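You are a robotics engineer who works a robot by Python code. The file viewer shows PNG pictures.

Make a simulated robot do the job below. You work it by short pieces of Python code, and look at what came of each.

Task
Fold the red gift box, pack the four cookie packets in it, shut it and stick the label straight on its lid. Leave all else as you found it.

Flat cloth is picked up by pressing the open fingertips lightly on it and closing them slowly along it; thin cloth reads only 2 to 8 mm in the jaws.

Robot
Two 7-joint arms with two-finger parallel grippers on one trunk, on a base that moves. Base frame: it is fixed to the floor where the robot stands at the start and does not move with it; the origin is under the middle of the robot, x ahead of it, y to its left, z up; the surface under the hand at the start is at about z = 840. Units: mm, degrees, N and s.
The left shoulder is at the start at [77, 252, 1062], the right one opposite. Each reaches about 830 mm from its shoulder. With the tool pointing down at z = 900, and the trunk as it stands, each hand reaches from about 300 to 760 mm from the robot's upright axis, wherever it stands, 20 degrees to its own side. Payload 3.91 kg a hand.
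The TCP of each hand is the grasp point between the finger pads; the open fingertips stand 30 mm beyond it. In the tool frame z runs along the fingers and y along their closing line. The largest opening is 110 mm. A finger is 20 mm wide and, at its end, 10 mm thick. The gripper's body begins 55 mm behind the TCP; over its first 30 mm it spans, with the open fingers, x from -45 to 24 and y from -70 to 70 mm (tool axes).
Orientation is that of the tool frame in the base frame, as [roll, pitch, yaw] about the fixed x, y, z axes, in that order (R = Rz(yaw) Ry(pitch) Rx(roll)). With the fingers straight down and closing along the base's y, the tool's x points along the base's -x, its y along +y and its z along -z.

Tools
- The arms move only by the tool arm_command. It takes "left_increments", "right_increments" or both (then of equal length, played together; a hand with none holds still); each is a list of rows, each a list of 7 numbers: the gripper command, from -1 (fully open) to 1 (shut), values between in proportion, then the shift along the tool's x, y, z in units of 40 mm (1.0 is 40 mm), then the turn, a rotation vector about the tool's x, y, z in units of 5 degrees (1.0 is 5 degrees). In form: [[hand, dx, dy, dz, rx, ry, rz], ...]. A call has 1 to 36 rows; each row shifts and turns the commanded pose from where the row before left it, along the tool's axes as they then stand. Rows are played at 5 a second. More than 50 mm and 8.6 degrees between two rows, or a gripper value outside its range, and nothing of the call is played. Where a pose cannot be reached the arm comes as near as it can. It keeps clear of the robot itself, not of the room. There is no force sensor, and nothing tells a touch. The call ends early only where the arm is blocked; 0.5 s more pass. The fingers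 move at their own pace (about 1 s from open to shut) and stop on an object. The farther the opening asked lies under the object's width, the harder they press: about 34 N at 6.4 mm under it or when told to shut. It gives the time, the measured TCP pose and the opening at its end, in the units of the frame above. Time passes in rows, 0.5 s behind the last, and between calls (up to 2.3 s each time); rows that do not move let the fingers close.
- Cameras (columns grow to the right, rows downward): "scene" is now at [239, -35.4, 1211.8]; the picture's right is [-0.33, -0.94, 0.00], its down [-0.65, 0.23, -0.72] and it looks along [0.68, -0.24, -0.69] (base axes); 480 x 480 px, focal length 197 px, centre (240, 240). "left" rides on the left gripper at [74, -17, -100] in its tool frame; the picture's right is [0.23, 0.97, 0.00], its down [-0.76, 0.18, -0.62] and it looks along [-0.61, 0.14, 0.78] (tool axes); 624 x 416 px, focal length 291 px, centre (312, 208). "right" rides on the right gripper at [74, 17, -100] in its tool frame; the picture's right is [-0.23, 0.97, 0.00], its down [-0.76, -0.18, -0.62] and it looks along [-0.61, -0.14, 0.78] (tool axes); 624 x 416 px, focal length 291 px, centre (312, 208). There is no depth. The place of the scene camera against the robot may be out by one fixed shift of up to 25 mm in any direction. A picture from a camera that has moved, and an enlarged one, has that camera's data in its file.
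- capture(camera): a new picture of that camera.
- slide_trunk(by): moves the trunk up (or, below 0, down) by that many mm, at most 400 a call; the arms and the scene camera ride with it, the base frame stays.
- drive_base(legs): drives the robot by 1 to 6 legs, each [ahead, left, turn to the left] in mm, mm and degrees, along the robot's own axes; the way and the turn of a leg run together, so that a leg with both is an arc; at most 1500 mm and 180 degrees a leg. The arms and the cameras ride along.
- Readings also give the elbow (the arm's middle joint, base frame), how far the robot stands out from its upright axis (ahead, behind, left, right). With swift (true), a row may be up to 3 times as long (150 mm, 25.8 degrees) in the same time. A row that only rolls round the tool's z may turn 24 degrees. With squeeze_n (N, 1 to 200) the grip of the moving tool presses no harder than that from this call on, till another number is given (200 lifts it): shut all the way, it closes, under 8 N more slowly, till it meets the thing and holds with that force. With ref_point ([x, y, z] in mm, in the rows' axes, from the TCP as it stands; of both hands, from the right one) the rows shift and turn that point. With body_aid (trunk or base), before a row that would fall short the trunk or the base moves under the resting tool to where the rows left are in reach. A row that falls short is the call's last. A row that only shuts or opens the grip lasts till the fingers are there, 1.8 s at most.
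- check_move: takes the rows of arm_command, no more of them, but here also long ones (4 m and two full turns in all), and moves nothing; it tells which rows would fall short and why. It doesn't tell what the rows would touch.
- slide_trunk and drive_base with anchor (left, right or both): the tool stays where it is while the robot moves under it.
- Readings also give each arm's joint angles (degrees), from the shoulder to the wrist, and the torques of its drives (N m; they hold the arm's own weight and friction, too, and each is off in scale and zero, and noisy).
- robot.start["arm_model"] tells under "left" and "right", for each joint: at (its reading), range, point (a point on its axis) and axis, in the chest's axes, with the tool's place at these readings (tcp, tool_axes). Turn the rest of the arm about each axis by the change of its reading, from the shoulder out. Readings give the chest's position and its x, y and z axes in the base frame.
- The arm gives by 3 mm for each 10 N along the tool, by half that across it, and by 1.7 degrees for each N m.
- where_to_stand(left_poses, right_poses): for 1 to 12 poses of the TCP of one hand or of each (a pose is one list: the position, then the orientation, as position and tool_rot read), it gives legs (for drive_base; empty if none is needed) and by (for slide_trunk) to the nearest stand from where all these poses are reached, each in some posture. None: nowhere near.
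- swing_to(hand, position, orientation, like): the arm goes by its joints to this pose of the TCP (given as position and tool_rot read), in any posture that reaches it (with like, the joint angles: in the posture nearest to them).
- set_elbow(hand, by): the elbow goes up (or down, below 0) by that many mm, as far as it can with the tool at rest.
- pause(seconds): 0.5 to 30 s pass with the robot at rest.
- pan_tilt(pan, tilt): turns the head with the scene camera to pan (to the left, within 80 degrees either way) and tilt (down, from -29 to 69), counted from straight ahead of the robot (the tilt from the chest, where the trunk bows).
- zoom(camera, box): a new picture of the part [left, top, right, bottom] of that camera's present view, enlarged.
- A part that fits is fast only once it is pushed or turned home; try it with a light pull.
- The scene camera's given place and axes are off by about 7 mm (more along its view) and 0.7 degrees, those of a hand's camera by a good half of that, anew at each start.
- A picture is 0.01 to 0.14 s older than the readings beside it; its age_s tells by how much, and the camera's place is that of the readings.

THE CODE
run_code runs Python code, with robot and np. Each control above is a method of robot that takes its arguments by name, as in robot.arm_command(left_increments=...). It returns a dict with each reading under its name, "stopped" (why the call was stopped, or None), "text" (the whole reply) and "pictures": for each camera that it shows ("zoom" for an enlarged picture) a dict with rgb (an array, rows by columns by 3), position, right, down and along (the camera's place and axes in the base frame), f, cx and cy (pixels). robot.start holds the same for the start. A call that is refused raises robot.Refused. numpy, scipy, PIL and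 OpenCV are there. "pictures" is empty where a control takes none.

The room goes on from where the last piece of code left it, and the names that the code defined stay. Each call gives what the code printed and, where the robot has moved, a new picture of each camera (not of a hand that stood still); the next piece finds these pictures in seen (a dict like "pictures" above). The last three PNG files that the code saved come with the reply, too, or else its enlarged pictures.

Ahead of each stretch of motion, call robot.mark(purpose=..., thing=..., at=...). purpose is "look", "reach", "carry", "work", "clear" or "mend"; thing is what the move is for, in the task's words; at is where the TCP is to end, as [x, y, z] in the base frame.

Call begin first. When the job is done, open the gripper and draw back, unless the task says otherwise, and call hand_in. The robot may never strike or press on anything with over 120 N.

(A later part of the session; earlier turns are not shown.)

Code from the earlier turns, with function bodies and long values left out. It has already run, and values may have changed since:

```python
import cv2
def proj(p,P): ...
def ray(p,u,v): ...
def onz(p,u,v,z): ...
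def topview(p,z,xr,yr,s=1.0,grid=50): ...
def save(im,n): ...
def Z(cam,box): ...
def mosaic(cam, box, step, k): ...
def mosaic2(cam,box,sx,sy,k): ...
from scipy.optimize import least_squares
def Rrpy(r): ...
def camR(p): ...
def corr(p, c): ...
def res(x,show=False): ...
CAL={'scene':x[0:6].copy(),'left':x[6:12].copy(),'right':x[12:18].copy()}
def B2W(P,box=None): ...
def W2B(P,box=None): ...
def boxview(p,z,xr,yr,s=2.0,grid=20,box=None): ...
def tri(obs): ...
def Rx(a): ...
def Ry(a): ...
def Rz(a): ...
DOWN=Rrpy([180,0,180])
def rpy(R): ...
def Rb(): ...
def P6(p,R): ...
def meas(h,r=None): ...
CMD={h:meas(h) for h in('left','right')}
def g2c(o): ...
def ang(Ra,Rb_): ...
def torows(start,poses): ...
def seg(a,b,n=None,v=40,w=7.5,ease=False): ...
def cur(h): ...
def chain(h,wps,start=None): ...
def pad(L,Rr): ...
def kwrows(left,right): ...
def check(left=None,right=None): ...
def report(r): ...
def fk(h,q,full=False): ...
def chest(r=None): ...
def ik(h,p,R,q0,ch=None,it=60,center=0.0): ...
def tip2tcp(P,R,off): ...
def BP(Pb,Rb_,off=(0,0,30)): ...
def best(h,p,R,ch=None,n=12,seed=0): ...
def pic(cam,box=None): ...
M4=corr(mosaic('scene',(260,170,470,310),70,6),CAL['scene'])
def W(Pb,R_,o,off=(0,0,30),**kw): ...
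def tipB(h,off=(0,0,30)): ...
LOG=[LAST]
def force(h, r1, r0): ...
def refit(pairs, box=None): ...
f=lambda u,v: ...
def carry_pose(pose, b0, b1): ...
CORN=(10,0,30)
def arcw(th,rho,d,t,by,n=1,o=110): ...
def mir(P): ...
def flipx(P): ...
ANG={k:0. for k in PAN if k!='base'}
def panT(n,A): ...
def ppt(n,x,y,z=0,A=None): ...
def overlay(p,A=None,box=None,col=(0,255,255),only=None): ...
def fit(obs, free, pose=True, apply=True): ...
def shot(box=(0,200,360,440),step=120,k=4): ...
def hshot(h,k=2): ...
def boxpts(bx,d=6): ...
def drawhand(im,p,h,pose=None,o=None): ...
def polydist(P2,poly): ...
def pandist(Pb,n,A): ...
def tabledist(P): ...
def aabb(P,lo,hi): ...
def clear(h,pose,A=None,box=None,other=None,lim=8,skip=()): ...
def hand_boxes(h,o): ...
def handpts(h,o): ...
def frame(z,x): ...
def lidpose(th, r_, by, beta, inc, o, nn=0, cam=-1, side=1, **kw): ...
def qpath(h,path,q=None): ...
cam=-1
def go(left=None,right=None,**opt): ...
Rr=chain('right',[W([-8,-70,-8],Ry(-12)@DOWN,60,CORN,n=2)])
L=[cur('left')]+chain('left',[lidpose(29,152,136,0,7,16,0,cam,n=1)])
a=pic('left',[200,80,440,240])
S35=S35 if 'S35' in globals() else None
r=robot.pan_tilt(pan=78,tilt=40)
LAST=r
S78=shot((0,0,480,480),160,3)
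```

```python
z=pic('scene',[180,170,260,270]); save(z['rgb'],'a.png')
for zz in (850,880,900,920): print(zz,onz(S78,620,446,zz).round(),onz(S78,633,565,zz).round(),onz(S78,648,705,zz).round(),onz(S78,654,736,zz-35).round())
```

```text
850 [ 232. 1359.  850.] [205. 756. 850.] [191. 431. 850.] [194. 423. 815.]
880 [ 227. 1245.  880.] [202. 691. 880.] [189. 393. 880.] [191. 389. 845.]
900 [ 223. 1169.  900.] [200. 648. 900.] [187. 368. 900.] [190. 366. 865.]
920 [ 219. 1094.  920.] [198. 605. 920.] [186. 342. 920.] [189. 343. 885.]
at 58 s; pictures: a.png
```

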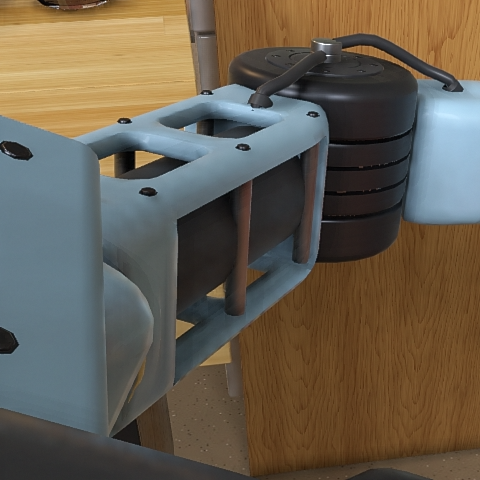

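```python
def island(h,q,ch):
    _,_,pts,_=fk(h,q,True); c,C=ch; P=np.array([c+C@p for p in pts])
    line=np.vstack([np.linspace(P[1],P[3],20),np.linspace(P[3],P[5],20)])
    return aabb(line,(-900,345,0),(197,1200,920)).min()-68, P[3]
CMD['left']=meas('left'); CMD['right']=meas('right')
prm=[(33,150,124,0,4,16),(42,146,108,0,1,16),(52,135,105,4,0,16),(62,116,104,8,0,16),(72,96,104,12,0,16),(80,80,104,15,0,16),(85,74,104,15,0,16)]
Lp=chain('left',[lidpose(*a,0,cam,v=15,w=5.5) for a in prm])
c,C=chest()
for sh in [(0,0,0),(0,0,100),(0,-60,0),(0,-100,0),(0,-80,60),(0,-120,0),(-40,-100,0)]:
    ch=(c+sh,C); q=np.array([80.4,53.3,-40.4,72.8,142.7,-59.7,-18.8]); out=[]
    for p,R,o in [cur('left')]+Lp:
        q,e,m=ik('left',p,R,q,ch,it=25,center=3); out.append((int(island('left',q,ch)[0]),int(e)))
    qr,e,m=ik('right',*CMD['right'],LAST['right_joint angles'],ch,center=3)
    print(sh,out[::2],q.round(),'right',int(e),int(m))
```

```text
(0, 0, 0) [(-22, 0), (-13, 0), (-3, 0), (-3, 0), (-15, 0), (-30, 0), (-41, 0)] [ 54.  42.  -4. 106. 106. -70. -44.] right 0 34
(0, 0, 100) [(17, 0), (9, 0), (9, 0), (3, 0), (-9, 0), (-17, 0), (-20, 0)] [ 46.  36.  -4.  99. 104. -69. -59.] right 0 33
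(0, -60, 0) [(12, 0), (23, 0), (33, 0), (32, 0), (21, 0), (10, 0), (3, 0)] [ 53.  44.   3. 100. 111. -77. -50.] right 0 24
(0, -100, 0) [(50, 0), (58, 0), (65, 0), (62, 0), (50, 0), (39, 0), (32, 0)] [ 53.  46.   5.  94. 114. -81. -54.] right 0 17
(0, -80, 60) [(54, 0), (56, 0), (59, 0), (54, 0), (42, 0), (33, 0), (28, 0)] [ 48.  42.   3.  93. 112. -78. -60.] right 0 20
(0, -120, 0) [(74, 0), (78, 0), (82, 0), (77, 0), (64, 0), (53, 0), (46, 0)] [ 53.  48.   6.  91. 116. -83. -56.] right 0 14
(-40, -100, 0) [(97, 0), (90, 0), (85, 0), (76, 0), (61, 0), (48, 0), (39, 0)] [ 62.  45.  -3.  85. 114. -81. -57.] right 0 15
at 58 s; pictures: none, as the robot has not moved
```

```python
print(robot.where_to_stand(right_poses=[P6([500,-1050,900],DOWN)],left_poses=[P6([500,-400,900],DOWN)])['text'])
robot.mark(purpose='mend',thing='left elbow clear of the island',at=[float(v) for v in CMD['left'][0]])
r=robot.pan_tilt(pan=-3,tilt=43.7); LAST=r
r=robot.drive_base(legs=[[0,-110,0]],anchor='both'); LAST=r; print(r['text']); report(r)
for h in('left','right'): CMD[h]=meas(h)
ANG.update(K=23,lid=3,WL=8)
S=shot((0,120,360,360)); save(overlay(S),'s.png')
```

```text
legs: [[75.0, -300.0, 0.0]]
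by: -100.0
clock: 62.9
left_position: [637.4, 166.5, 921.0]
left_tool_rot: [-97.6, 28.3, -160.1]
left_opening: 16.8
left_joint angles: [97.4, 57.3, -65.0, 48.9, 162.4, -76.4, -33.3]
left_joint torques: [25.25, 5.55, 5.64, 2.35, 1.22, -0.35, -0.04]
left_elbow: [268.0, 255.4, 980.7]
right_position: [511.0, -128.7, 877.8]
right_tool_rot: [179.6, 12.3, -160.4]
right_opening: 59.7
right_joint angles: [128.5, -7.3, -96.2, 75.6, 86.5, -78.9, 64.1]
right_joint torques: [15.68, -0.09, 6.63, -1.57, -0.22, 0.37, 0.06]
right_elbow: [403.2, -439.7, 1086.2]
trunk travel left (down, up): [-320.0, 195.0]
robot x, y, heading: [-1.2, -260.8, -0.0]
stands out: [663.0, 313.0, 654.0, 314.0]
chest position: [61.8, -260.4, 1068.0]
chest axes: [[0.843, -0.0014, -0.5378], [0.0018, 1.0, 0.0004], [0.5378, -0.0013, 0.843]]
head pan, tilt: [-3.1, 43.7]
left B [214.8 165.   78.7] meas-cmd [ 0.1 -0.4  0.5] rot [-0.   0.1 -0.1] open 16.8 q [97.4, 57.3, -65.0, 48.9, 162.4, -76.4, -33.3]
right B [ -5.  -69.2  35.5] meas-cmd [-0.9 -1.1 -0.4] rot [-0.   0.1 -0.2] open 59.7 q [128.5, -7.3, -96.2, 75.6, 86.5, -78.9, 64.1]
t 62.9 stopped None chest [61.8, -260.4, 1068.0]
at 63 s; pictures: scene, s.png
```

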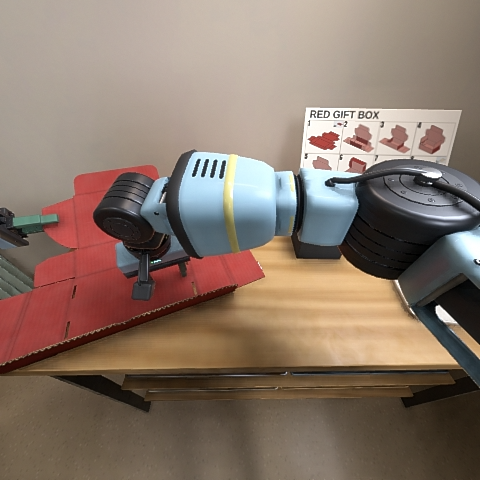

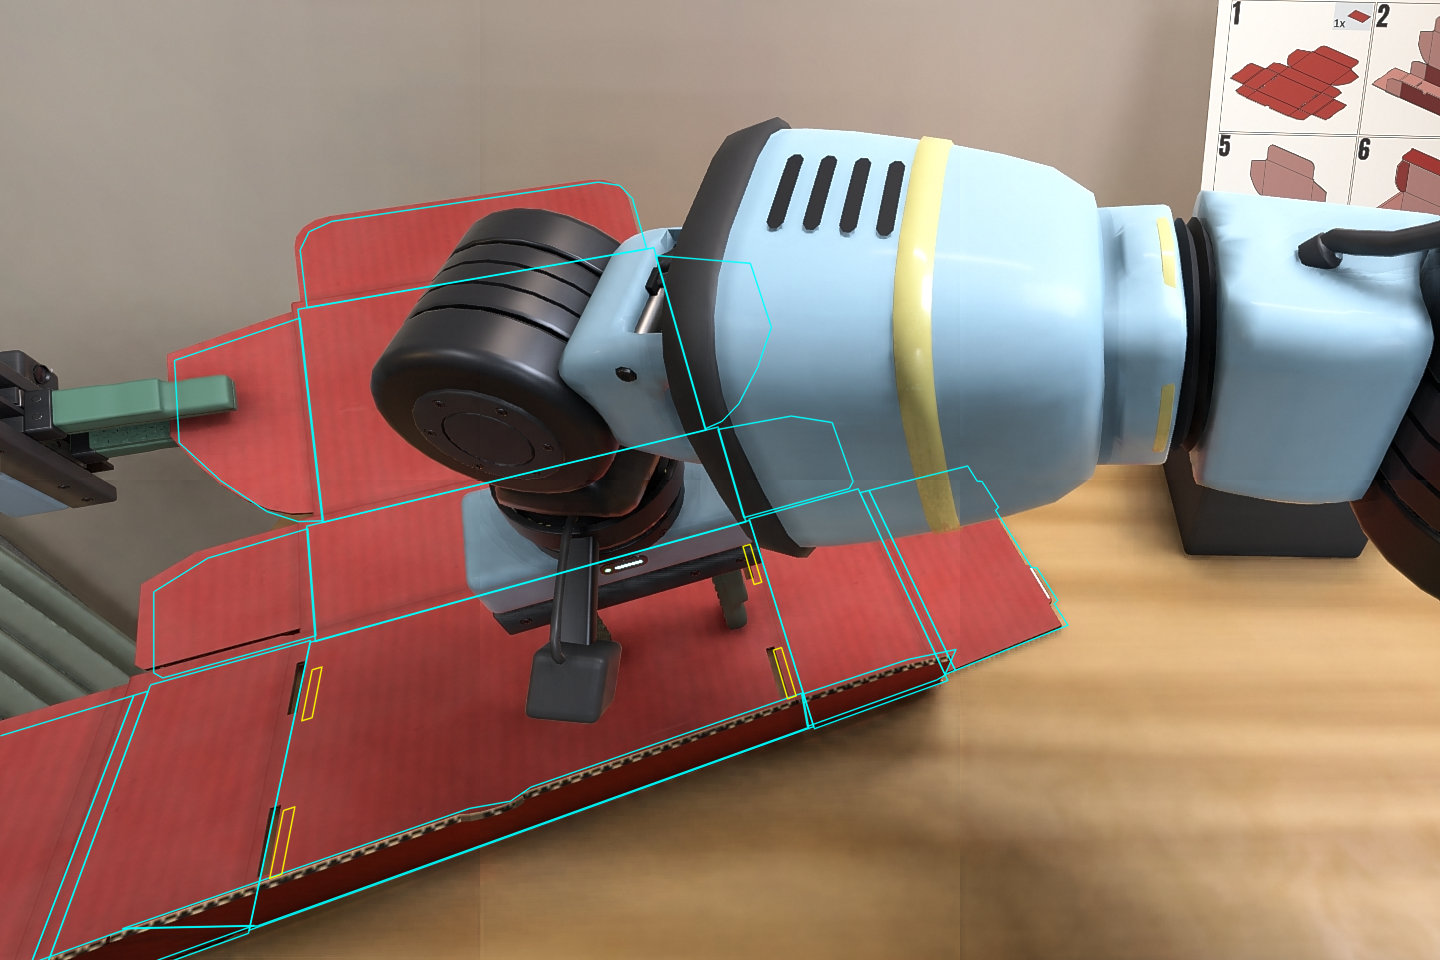

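```python
Rr=chain('right',[W([-8,-69,-10],Ry(-12)@DOWN,60,CORN,n=2)])
prm=[(33,150,124,0,4,16),(42,146,108,0,1,16),(48,140,105,2,0,16)]
L=[cur('left')]+chain('left',[lidpose(*a,0,cam,v=16,w=5.5) for a in prm]); print(len(L))
robot.mark(purpose='work',thing='back wall of the red gift box',at=[float(v) for v in L[-1][0]])
r=go(L,Rr); print(r['left_elbow'])
ANG.update(K=43,lid=3,WL=0)
S=shot((0,120,360,360)); H=hshot('left'); save(overlay(S),'s.png'); save(overlay(H),'h.png')
```

```text
7
left B [176.1 140.1 106. ] meas-cmd [2.8 5.1 2.2] rot [-0.2 -0.3  0.4] open 16.8 q [84.0, 58.6, -43.8, 63.7, 156.0, -74.0, -45.9]
right B [ -2.9 -67.9  32.3] meas-cmd [ 1.6  1.1 10.9] rot [ 0.2 -0.5 -0.2] open 59.7 q [128.1, -7.4, -96.4, 75.4, 85.9, -78.9, 64.0]
t 64.8 stopped None chest [60.8, -259.2, 1066.8]
[243.1, 265.6, 952.6]
at 65 s; pictures: scene, right, left, s.png, h.png
```

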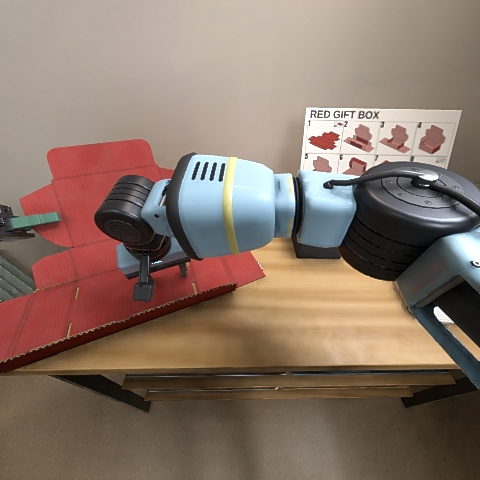

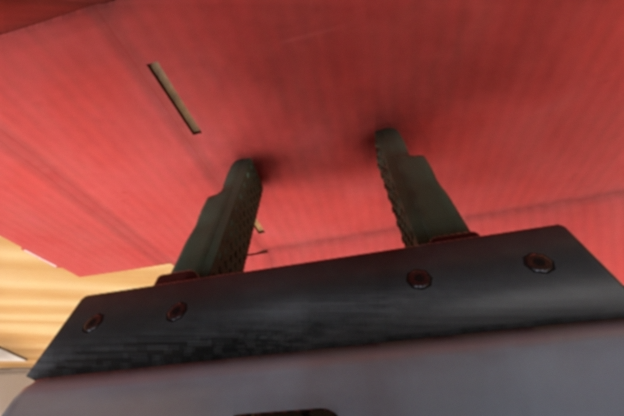

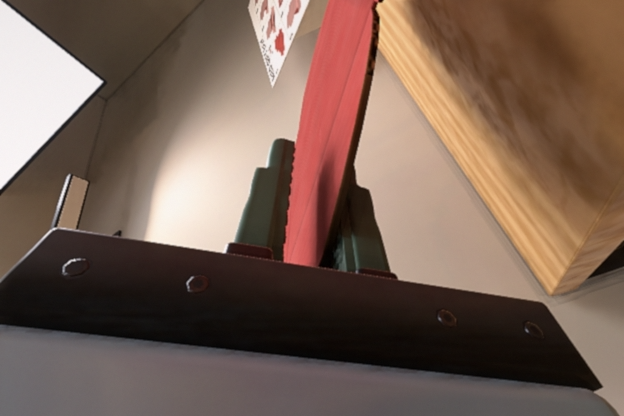

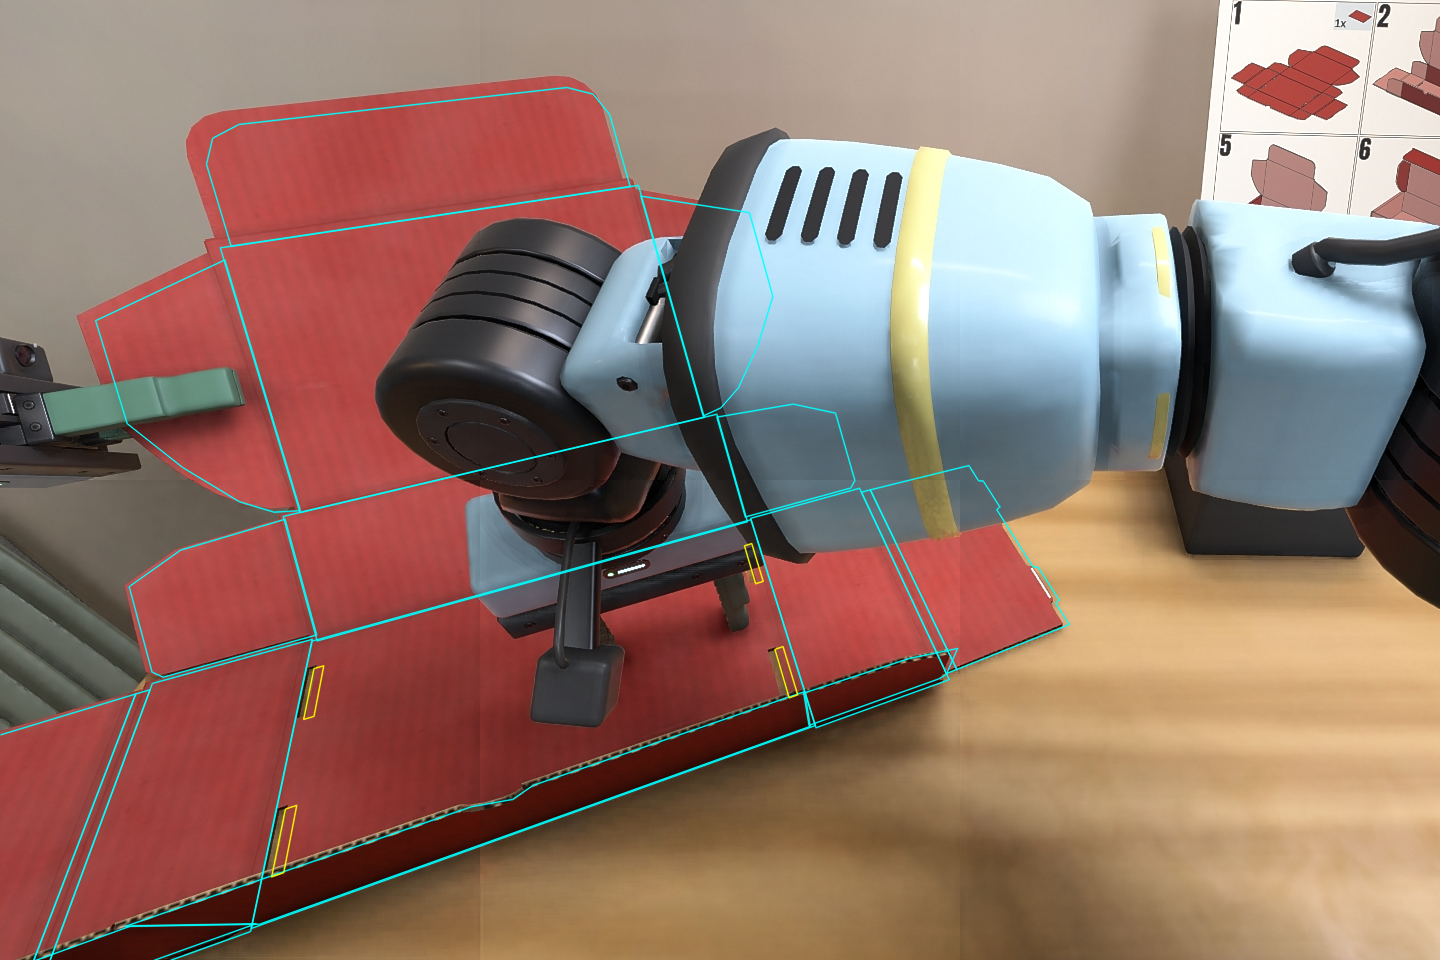

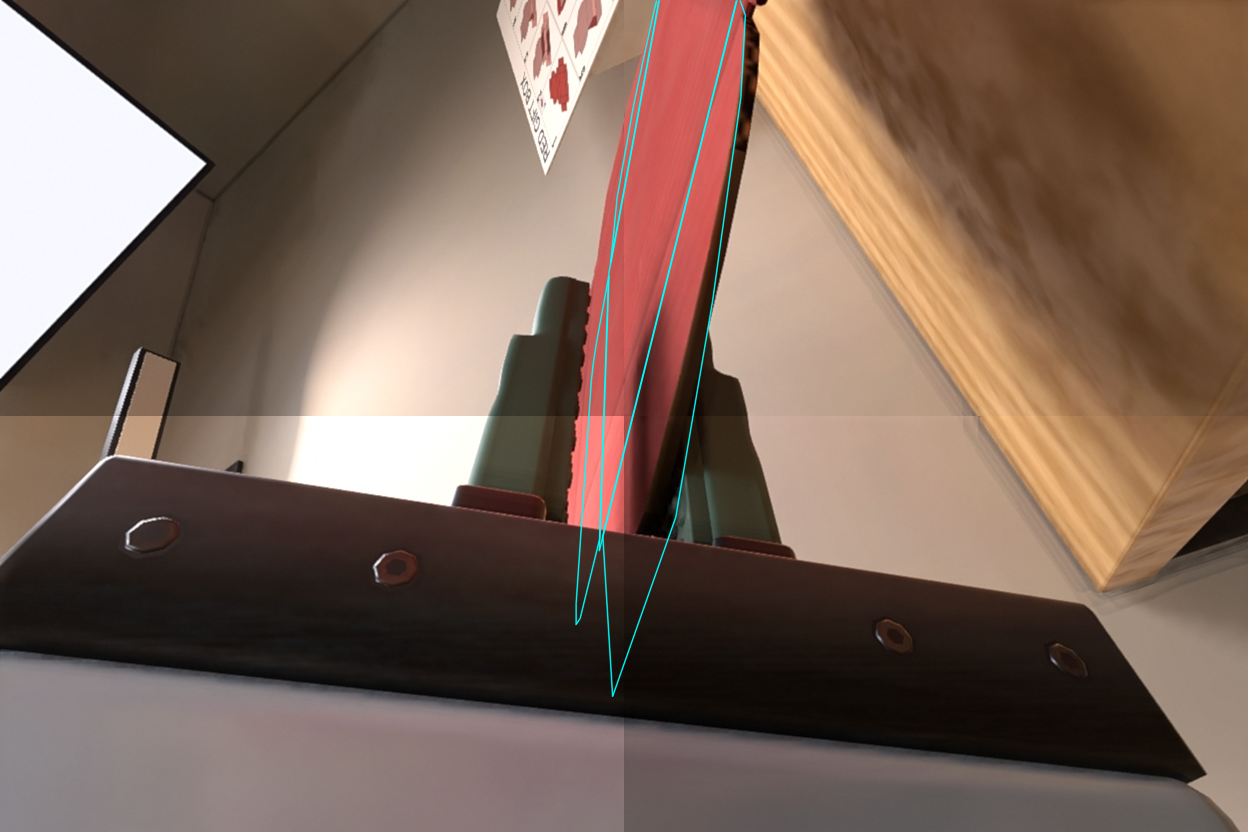

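```python
print(LOG[-1]['left_joint torques'],LOG[-1]['right_joint torques'])
HR=hshot('right'); save(overlay(HR),'h.png')
CAL_old=CAL['scene'].copy()
Sraw=mosaic('scene',(0,120,360,420),60,6)
S=corr(Sraw,CAL['scene'])
im=overlay(S)
for P in (onz(M4,143,438,839.8),onz(M4,352,401,839.8)):
    u=proj(S,P); cv2.drawMarker(im,(int(u[0]),int(u[1])),(0,255,0),cv2.MARKER_CROSS,14,1); print(P)
drawhand(im,S,'left'); drawhand(im,S,'right')
save(im[400:1500,0:1300],'s.png'); save(im[600:1200,1100:2160],'s2.png')
```

```text
[19.89, 4.52, 4.33, 7.63, 0.81, -0.92, 0.06] [9.2, -1.52, 2.2, -0.16, 0.5, 0.23, -0.06]
[ 569.5  -431.64  839.8 ]
[ 560.02 -538.15  839.8 ]
at 65 s; pictures: h.png, s.png, s2.png
```

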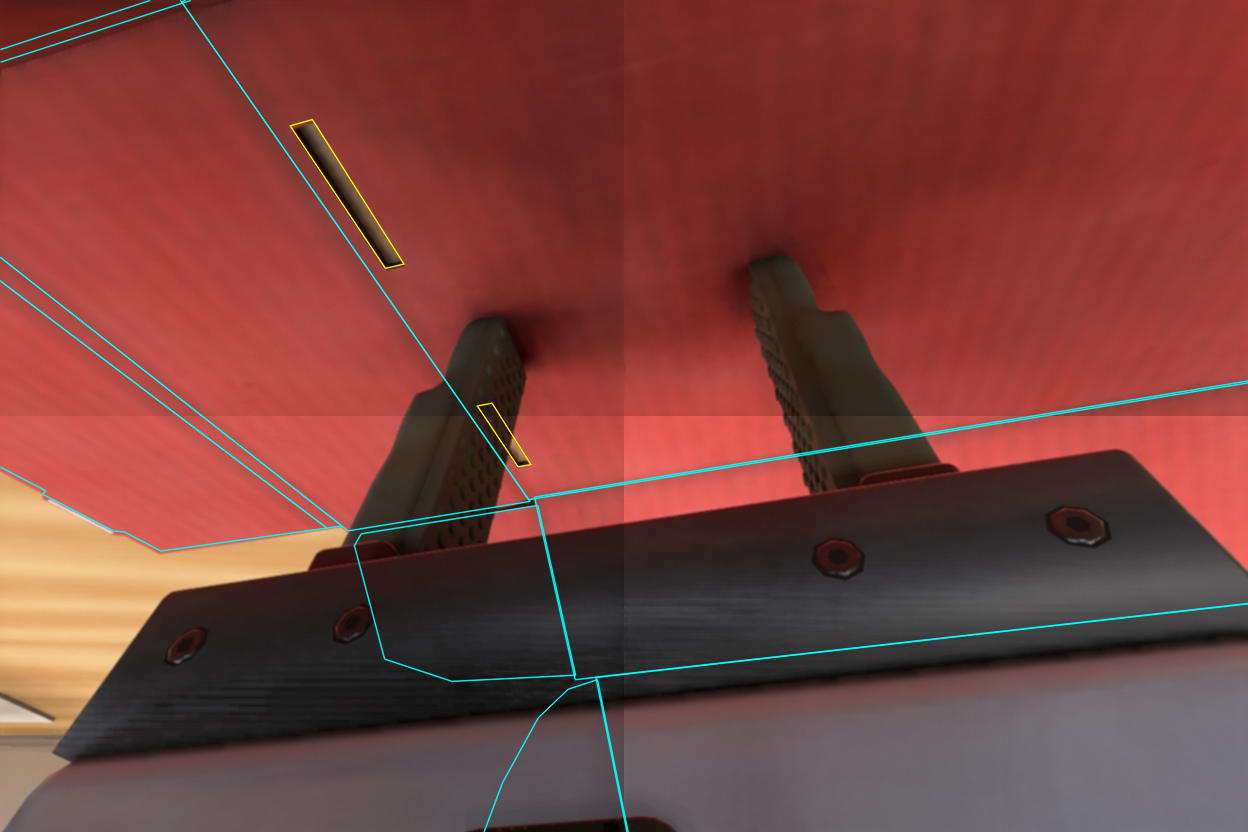

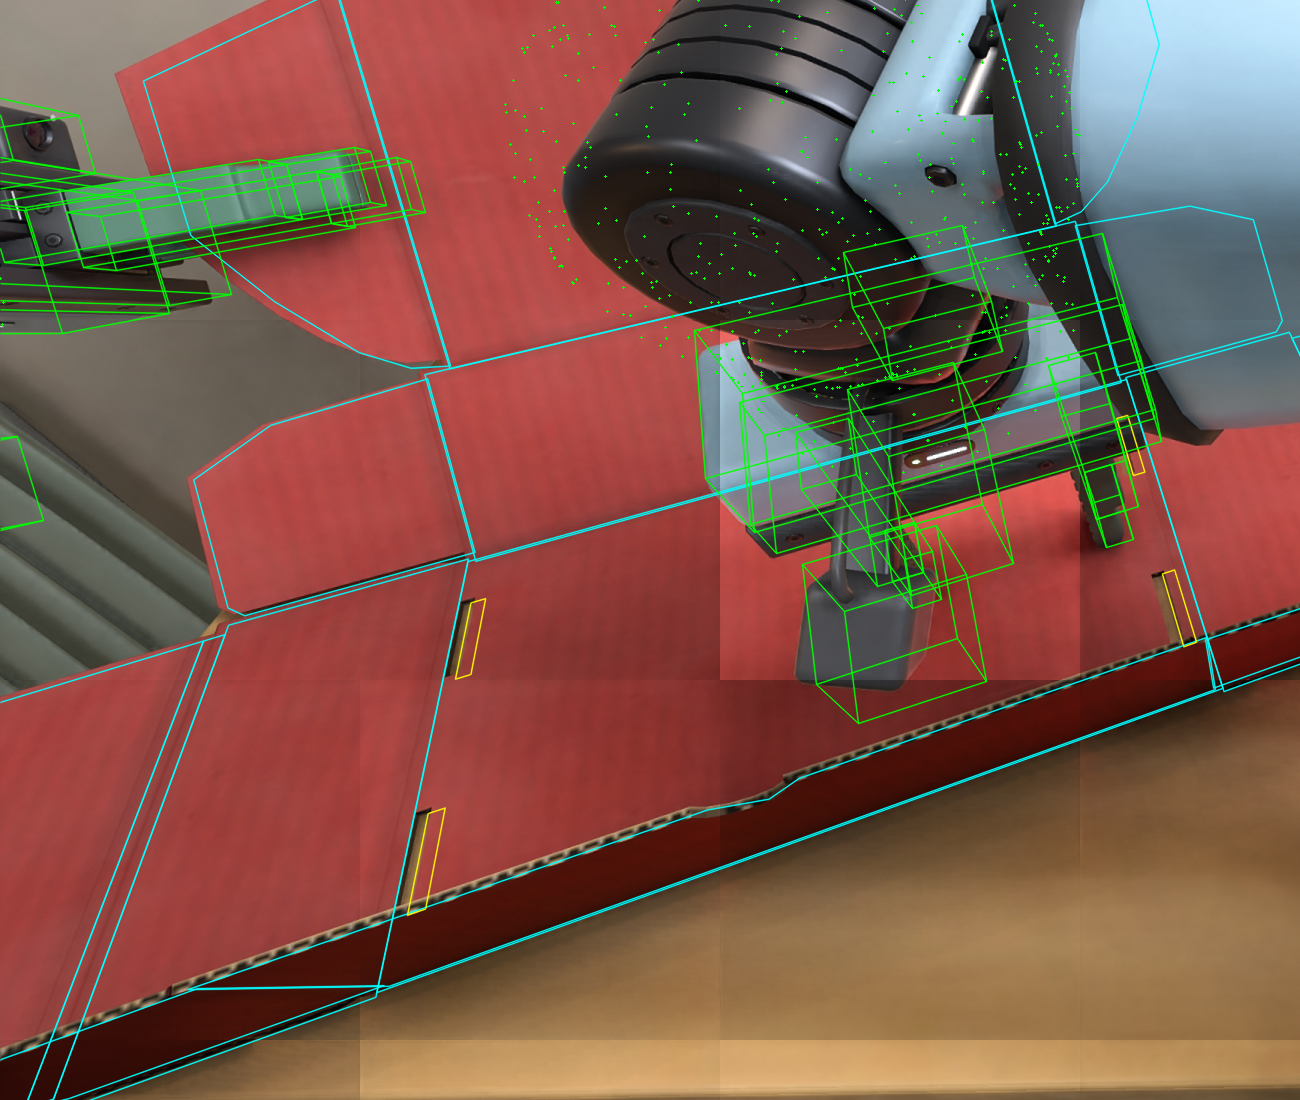

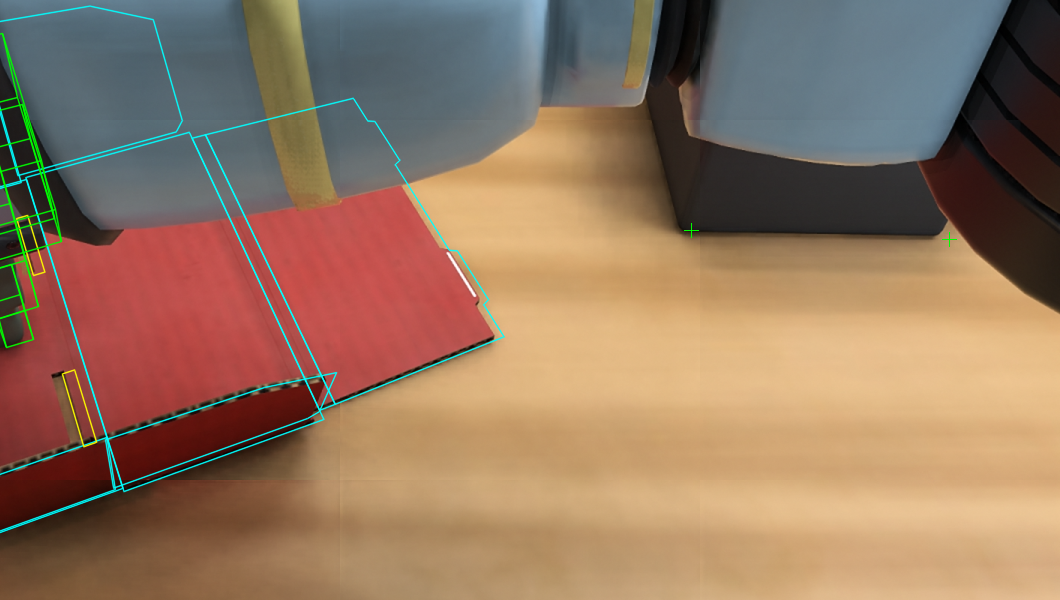

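```python
def recal(Sraw,pts,prior):
    def rs(c):
        p=corr(Sraw,c); r=[]
        for P,u,v,w in pts: r+=list((proj(p,P)-[u,v])*w)
        return np.r_[r,(c[:3]-prior[:3])/3,(c[3:]-prior[3:])/0.15]
    s=least_squares(rs,prior); print(s.x,np.abs(s.fun[:-6]).max().round(1)); return s.x
pts=[(B2W([58.1,119.1,0]),461,1001,1),(B2W([58.1,114.5,0]),475,998,1),(B2W([25.2,119.1,0]),445,1077,1),(B2W([-25.2,119.1,0]),416,1212,1),(B2W([-25.2,114.5,0]),432,1208,1),
(B2W([-25.2,-114.5,0]),1152,974,1),(B2W([-25.2,-119.1,0]),1165,971,1),(B2W([-73.1,-274.1,0]),1594,937,1),(np.array([569.5,-431.6,839.8]),1784,833,.4),(np.array([560,-538.2,839.8]),2036,837,.4)]
CAL['scene']=recal(Sraw,pts,CAL_old); S=corr(Sraw,CAL['scene'])
S4=shot((0,120,360,360))
fit([(S4,'lid',305,112.4,204,241),(S4,'WL',276.4,175.7,77,317),(S4,'KL',133.8,195,126,585),(S4,'KL',146.4,169.5,176,548),(S4,'K',151.5,120.5,278,517),(S4,'lid',305,-112.4,632,179),(S4,'T',372,-87,556,76)],['K','lid','WL','KL','T'],pose=False)
print(clear('left',(*meas('left'),16.8),lim=12), tipB('left'))
a=pic('left',[240,100,400,270]); save(a['rgb'],'a.png')
```

```text
[ 3.35 -7.67 -1.75  0.2   0.01 -0.63] 1.6
dpose [ 0. -0. -0.] {'K': 42.3, 'lid': 7.8, 'WL': 0.3, 'KL': -1.5, 'T': 0.5} res mm [0.5 0.2 0.3 0.7 0.7 0.5 0.7]
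{'tip-lid': 2.3, 'tip-WL': 2.3, 'fing-WL': 2.5} [175.6 110.1 105.4]
at 65 s; pictures: a.png
```

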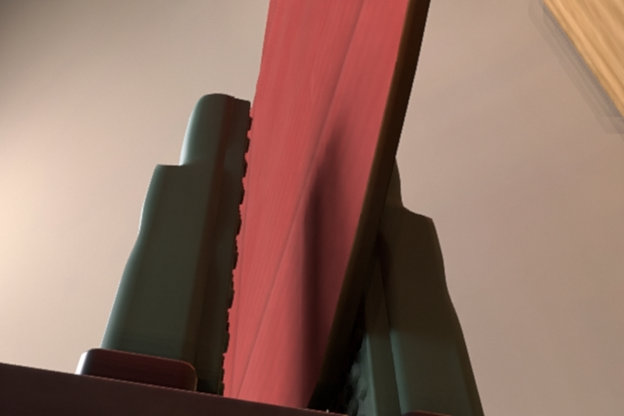

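```python
def lidpose2(th,r_,by,beta,inc,o,nn=0,roll=0,**kw):
    p,R,o,kw=lidpose(th,r_,by,beta,inc,o,nn,cam,**kw)
    tip=p+R@[0,0,30]; R2=Rb()@Ry(-roll)@Rb().T@R
    return (tip-R2@[0,0,30],R2,o,kw)
prm=[(48,140,111,2,9,16,-8,4),(54,134,101,4,9,16,-8,5),(63,120,101,8,0,16,0,7),(75,100,102,13,-2,16,0,8),(87,82,103,17,-2,16,0,8),(98,73,104,20,-2,16,0,5),(108,73,104,21,-2,16,0,2),(117,73,104,22,-1,16,0,0)]
pin=W([-10,-69,-10],Ry(-18)@DOWN,60,CORN,n=4)
for a in prm:
    A=dict(ANG,K=a[0]-5,lid=2,WL=0,KL=0)
    w=lidpose2(*a); print(a[0],{k:v for k,v in clear('left',w,A,other=pin,lim=10).items() if not k.startswith(('tip','fing'))},{k:v for k,v in clear('right',pin,A,lim=20).items() if not k.startswith(('tip','fing'))})
L=chain('left',[lidpose2(*a,v=15,w=6) for a in prm]); print(len(L)); check(L,chain('right',[pin]))
q=np.array(LAST['left_joint angles']); out=[]
for p,R,o in L:
    q,e,m=ik('left',p,R,q,it=25,center=3); out.append(int(island('left',q,chest())[0]))
print(out)
```

```text
48 {} {'cam-F': 19.4}
54 {} {'cam-F': 19.4}
63 {'rail-WL': 6.6} {'cam-F': 19.4}
75 {'rail-WL': 4.2, 'xbox-WL': 5.2} {'cam-F': 19.4}
87 {'rail-WL': 7.4, 'xbox-WL': 1.5} {'cam-F': 19.4}
98 {'rail-WL': 9.5, 'xbox-WL': 1.7} {'cam-F': 19.4}
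108 {'rail-WL': 8.3, 'xbox-WL': 0.0} {'cam-F': 19.4}
117 {'rail-WL': 7.3, 'xbox-WL': 0.0} {'xbox-lid': 17.7, 'cam-F': 19.4, 'flange-lid': 15.9, 'wrist-lid': 10.0, 'wrist-T': 6.6}
19
every row is in reach
[20, 13, 15, 18, 25, 32, 38, 37, 35, 33, 31, 29, 27, 25, 24, 24, 25, 27, 30]
at 65 s; pictures: scene
```

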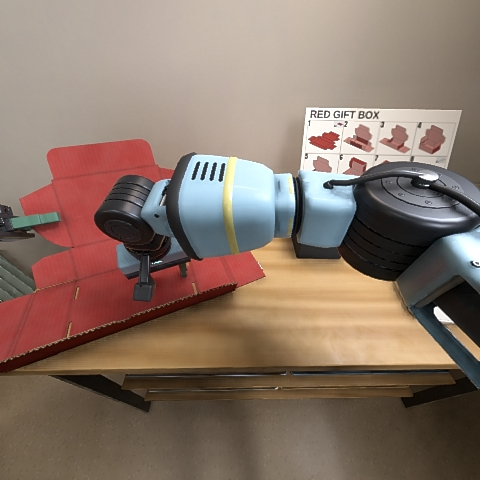

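```python
prm=[(48,140,111,2,9,16,-8,4),(54,134,102,3,9,16,-8,5),(63,120,103,5,1,16,0,7),(75,100,104,8,-2,16,0,8),(87,84,104,11,-2,16,0,8),(98,74,105,13,-2,16,0,5),(106,74,105,14,-2,16,0,2),(114,74,105,14,-1,16,0,0)]
for a in prm:
    A=dict(ANG,K=a[0]-5,lid=2,WL=0,KL=0)
    w=lidpose2(*a); print(a[0],{k:v for k,v in clear('left',w,A,other=pin,lim=10).items() if not k.startswith(('tip','fing'))},{k:v for k,v in clear('right',pin,A,lim=20).items() if not k.startswith(('tip','fing'))})
```

```text
48 {} {'cam-F': 19.4}
54 {} {'cam-F': 19.4}
63 {} {'cam-F': 19.4}
75 {} {'cam-F': 19.4}
87 {'xbox-WL': 9.4} {'cam-F': 19.4}
98 {'xbox-WL': 8.5, 'cam-IL': 3.5} {'cam-F': 19.4}
106 {'xbox-WL': 7.3, 'cam-IL': 2.8} {'cam-F': 19.4}
114 {'xbox-WL': 7.5, 'cam-IL': 0.0} {'cam-F': 19.4, 'wrist-T': 19.2}
at 65 s; pictures: none, as the robot has not moved
```

```python
L=chain('left',[lidpose2(*a,v=15,w=6) for a in prm[:3]])
robot.mark(purpose='work',thing='back wall of the red gift box',at=[float(v) for v in L[-1][0]])
r=go(L,chain('right',[pin])); print(r['left_elbow'],r['left_joint torques'],tipB('left'))
ANG.update(K=55,lid=8,WL=0,KL=0,T=0)
S=shot((0,120,360,360)); save(overlay(S),'s.png')
```

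```text
left B [133.2 133.6 108.3] meas-cmd [-0.7  0.7 -0.3] rot [-0.  -0.2  0.1] open 16.8 q [67.8, 59.8, -23.4, 79.2, 143.9, -69.9, -57.9]
right B [ -8.3 -68.8  32.7] meas-cmd [ 1.4  0.2 11.1] rot [ 0.1 -0.6 -0.2] open 59.7 q [128.9, -5.5, -97.9, 82.2, 79.8, -75.6, 70.2]
t 66.6 stopped None chest [60.7, -261.2, 1068.5]
[204.5, 275.6, 927.5] [18.71, 8.55, 5.71, 5.8, 1.05, -0.36, -0.02] [132.9 103.7 105.7]
at 67 s; pictures: scene, right, left, s.png
```

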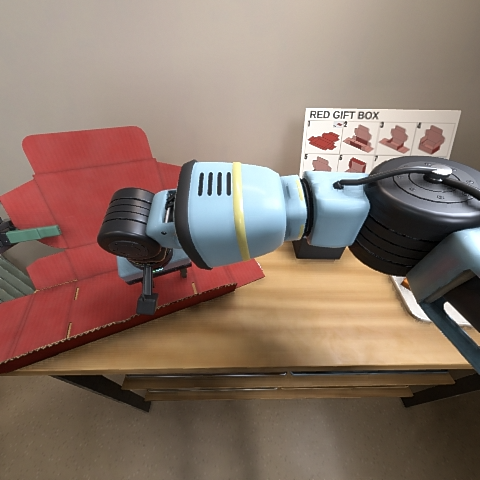

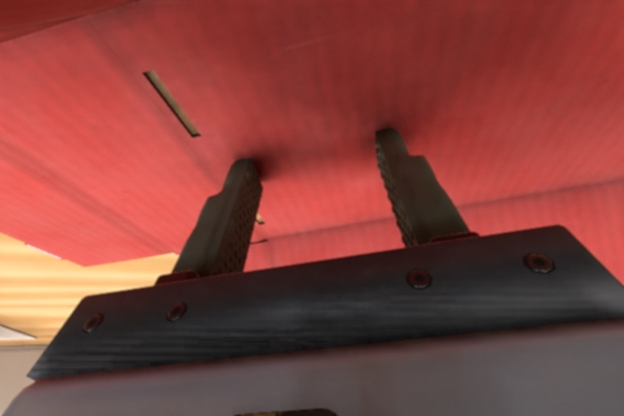

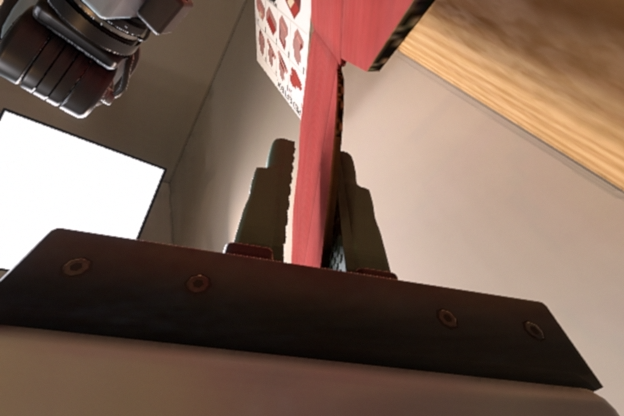

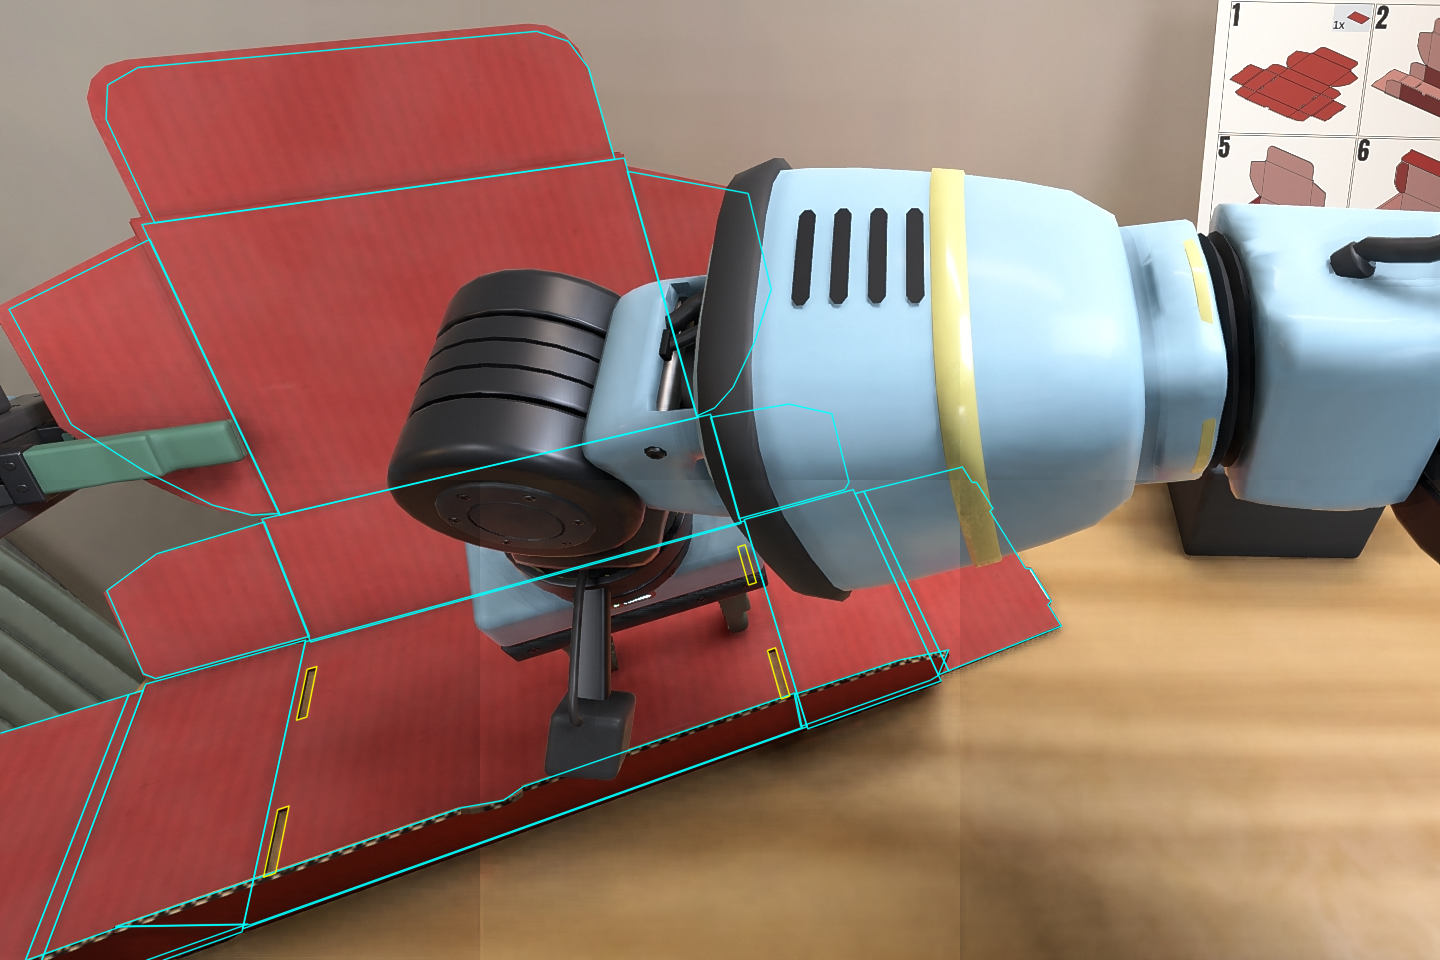

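```python
robot.mark(purpose='mend',thing='left elbow clear of the island',at=[float(v) for v in CMD['left'][0]])
r=robot.drive_base(legs=[[0,-40,0]],anchor='both'); LAST=r; report(r); print(r['left_elbow'],r['right_joint torques'],r['robot x, y, heading'])
```

```text
left B [133.1 133.2 107.9] meas-cmd [-0.8  0.3 -0.7] rot [-0.  -0.1  0.1] open 17.0 q [69.9, 59.7, -22.3, 71.2, 144.0, -77.3, -59.7]
right B [ -8.4 -68.8  32.7] meas-cmd [ 1.3  0.2 11.1] rot [ 0.4 -0.8  0. ] open 59.7 q [127.8, -12.8, -97.0, 72.9, 79.9, -76.2, 68.1]
t 68.0 stopped None chest [61.1, -301.5, 1070.2]
[210.2, 229.4, 935.1] [7.55, 0.09, 1.65, 1.01, 1.42, -0.88, 0.11] [-0.6, -299.7, -0.2]
at 68 s; pictures: scene
```

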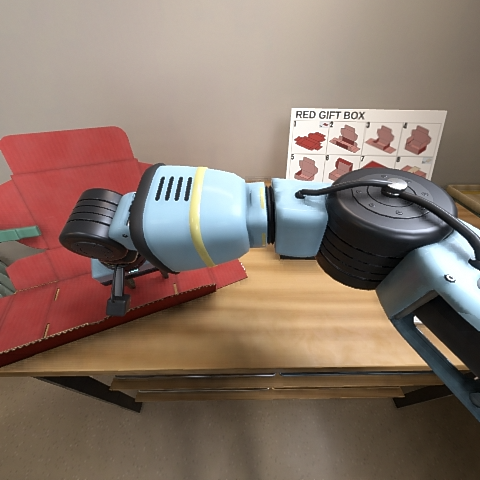

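```python
prm2=[(75,100,104,8,-2,16,0,8),(87,86,104,11,-2,16,0,8),(99,79,105,12,-2,16,0,5),(114,79,105,12,-1,16,0,0)]
L=chain('left',[lidpose2(*a,v=16,w=6.5) for a in prm2]); L+=[L[-1]]
L+=chain('left',[lidpose2(84,72,104,13,-2,16,0,5,v=18,w=7)],start=L[-1])
robot.mark(purpose='work',thing='back wall of the red gift box',at=[float(v) for v in L[-1][0]])
r=go(L); print(r['left_elbow'],r['left_joint torques'],tipB('left'))
ANG.update(K=79,lid=2,WL=0,KL=0,T=0)
S=shot((0,60,360,420)); H=hshot('left'); save(overlay(S),'s.png'); save(overlay(H),'h.png')
```

```text
left B [ 88.3 134.6  78.1] meas-cmd [0.6 1.4 0.8] rot [-0.1  0.1  0.3] open 16.3 q [56.2, 64.0, -13.9, 83.9, 138.8, -74.2, -75.5]
right B [ -7.  -68.   31.9] meas-cmd [ 2.8  1.  10.3] rot [ 0.3 -0.6 -0.1] open 59.7 q [127.9, -12.7, -96.7, 73.0, 79.9, -76.4, 68.0]
t 71.7 stopped None chest [61.0, -301.6, 1068.4]
[166.7, 245.9, 930.9] [17.84, 10.35, 6.2, 4.27, 1.3, -0.03, -0.06] [ 87.3 105.4  71.4]
at 72 s; pictures: scene, left, s.png, h.png
```

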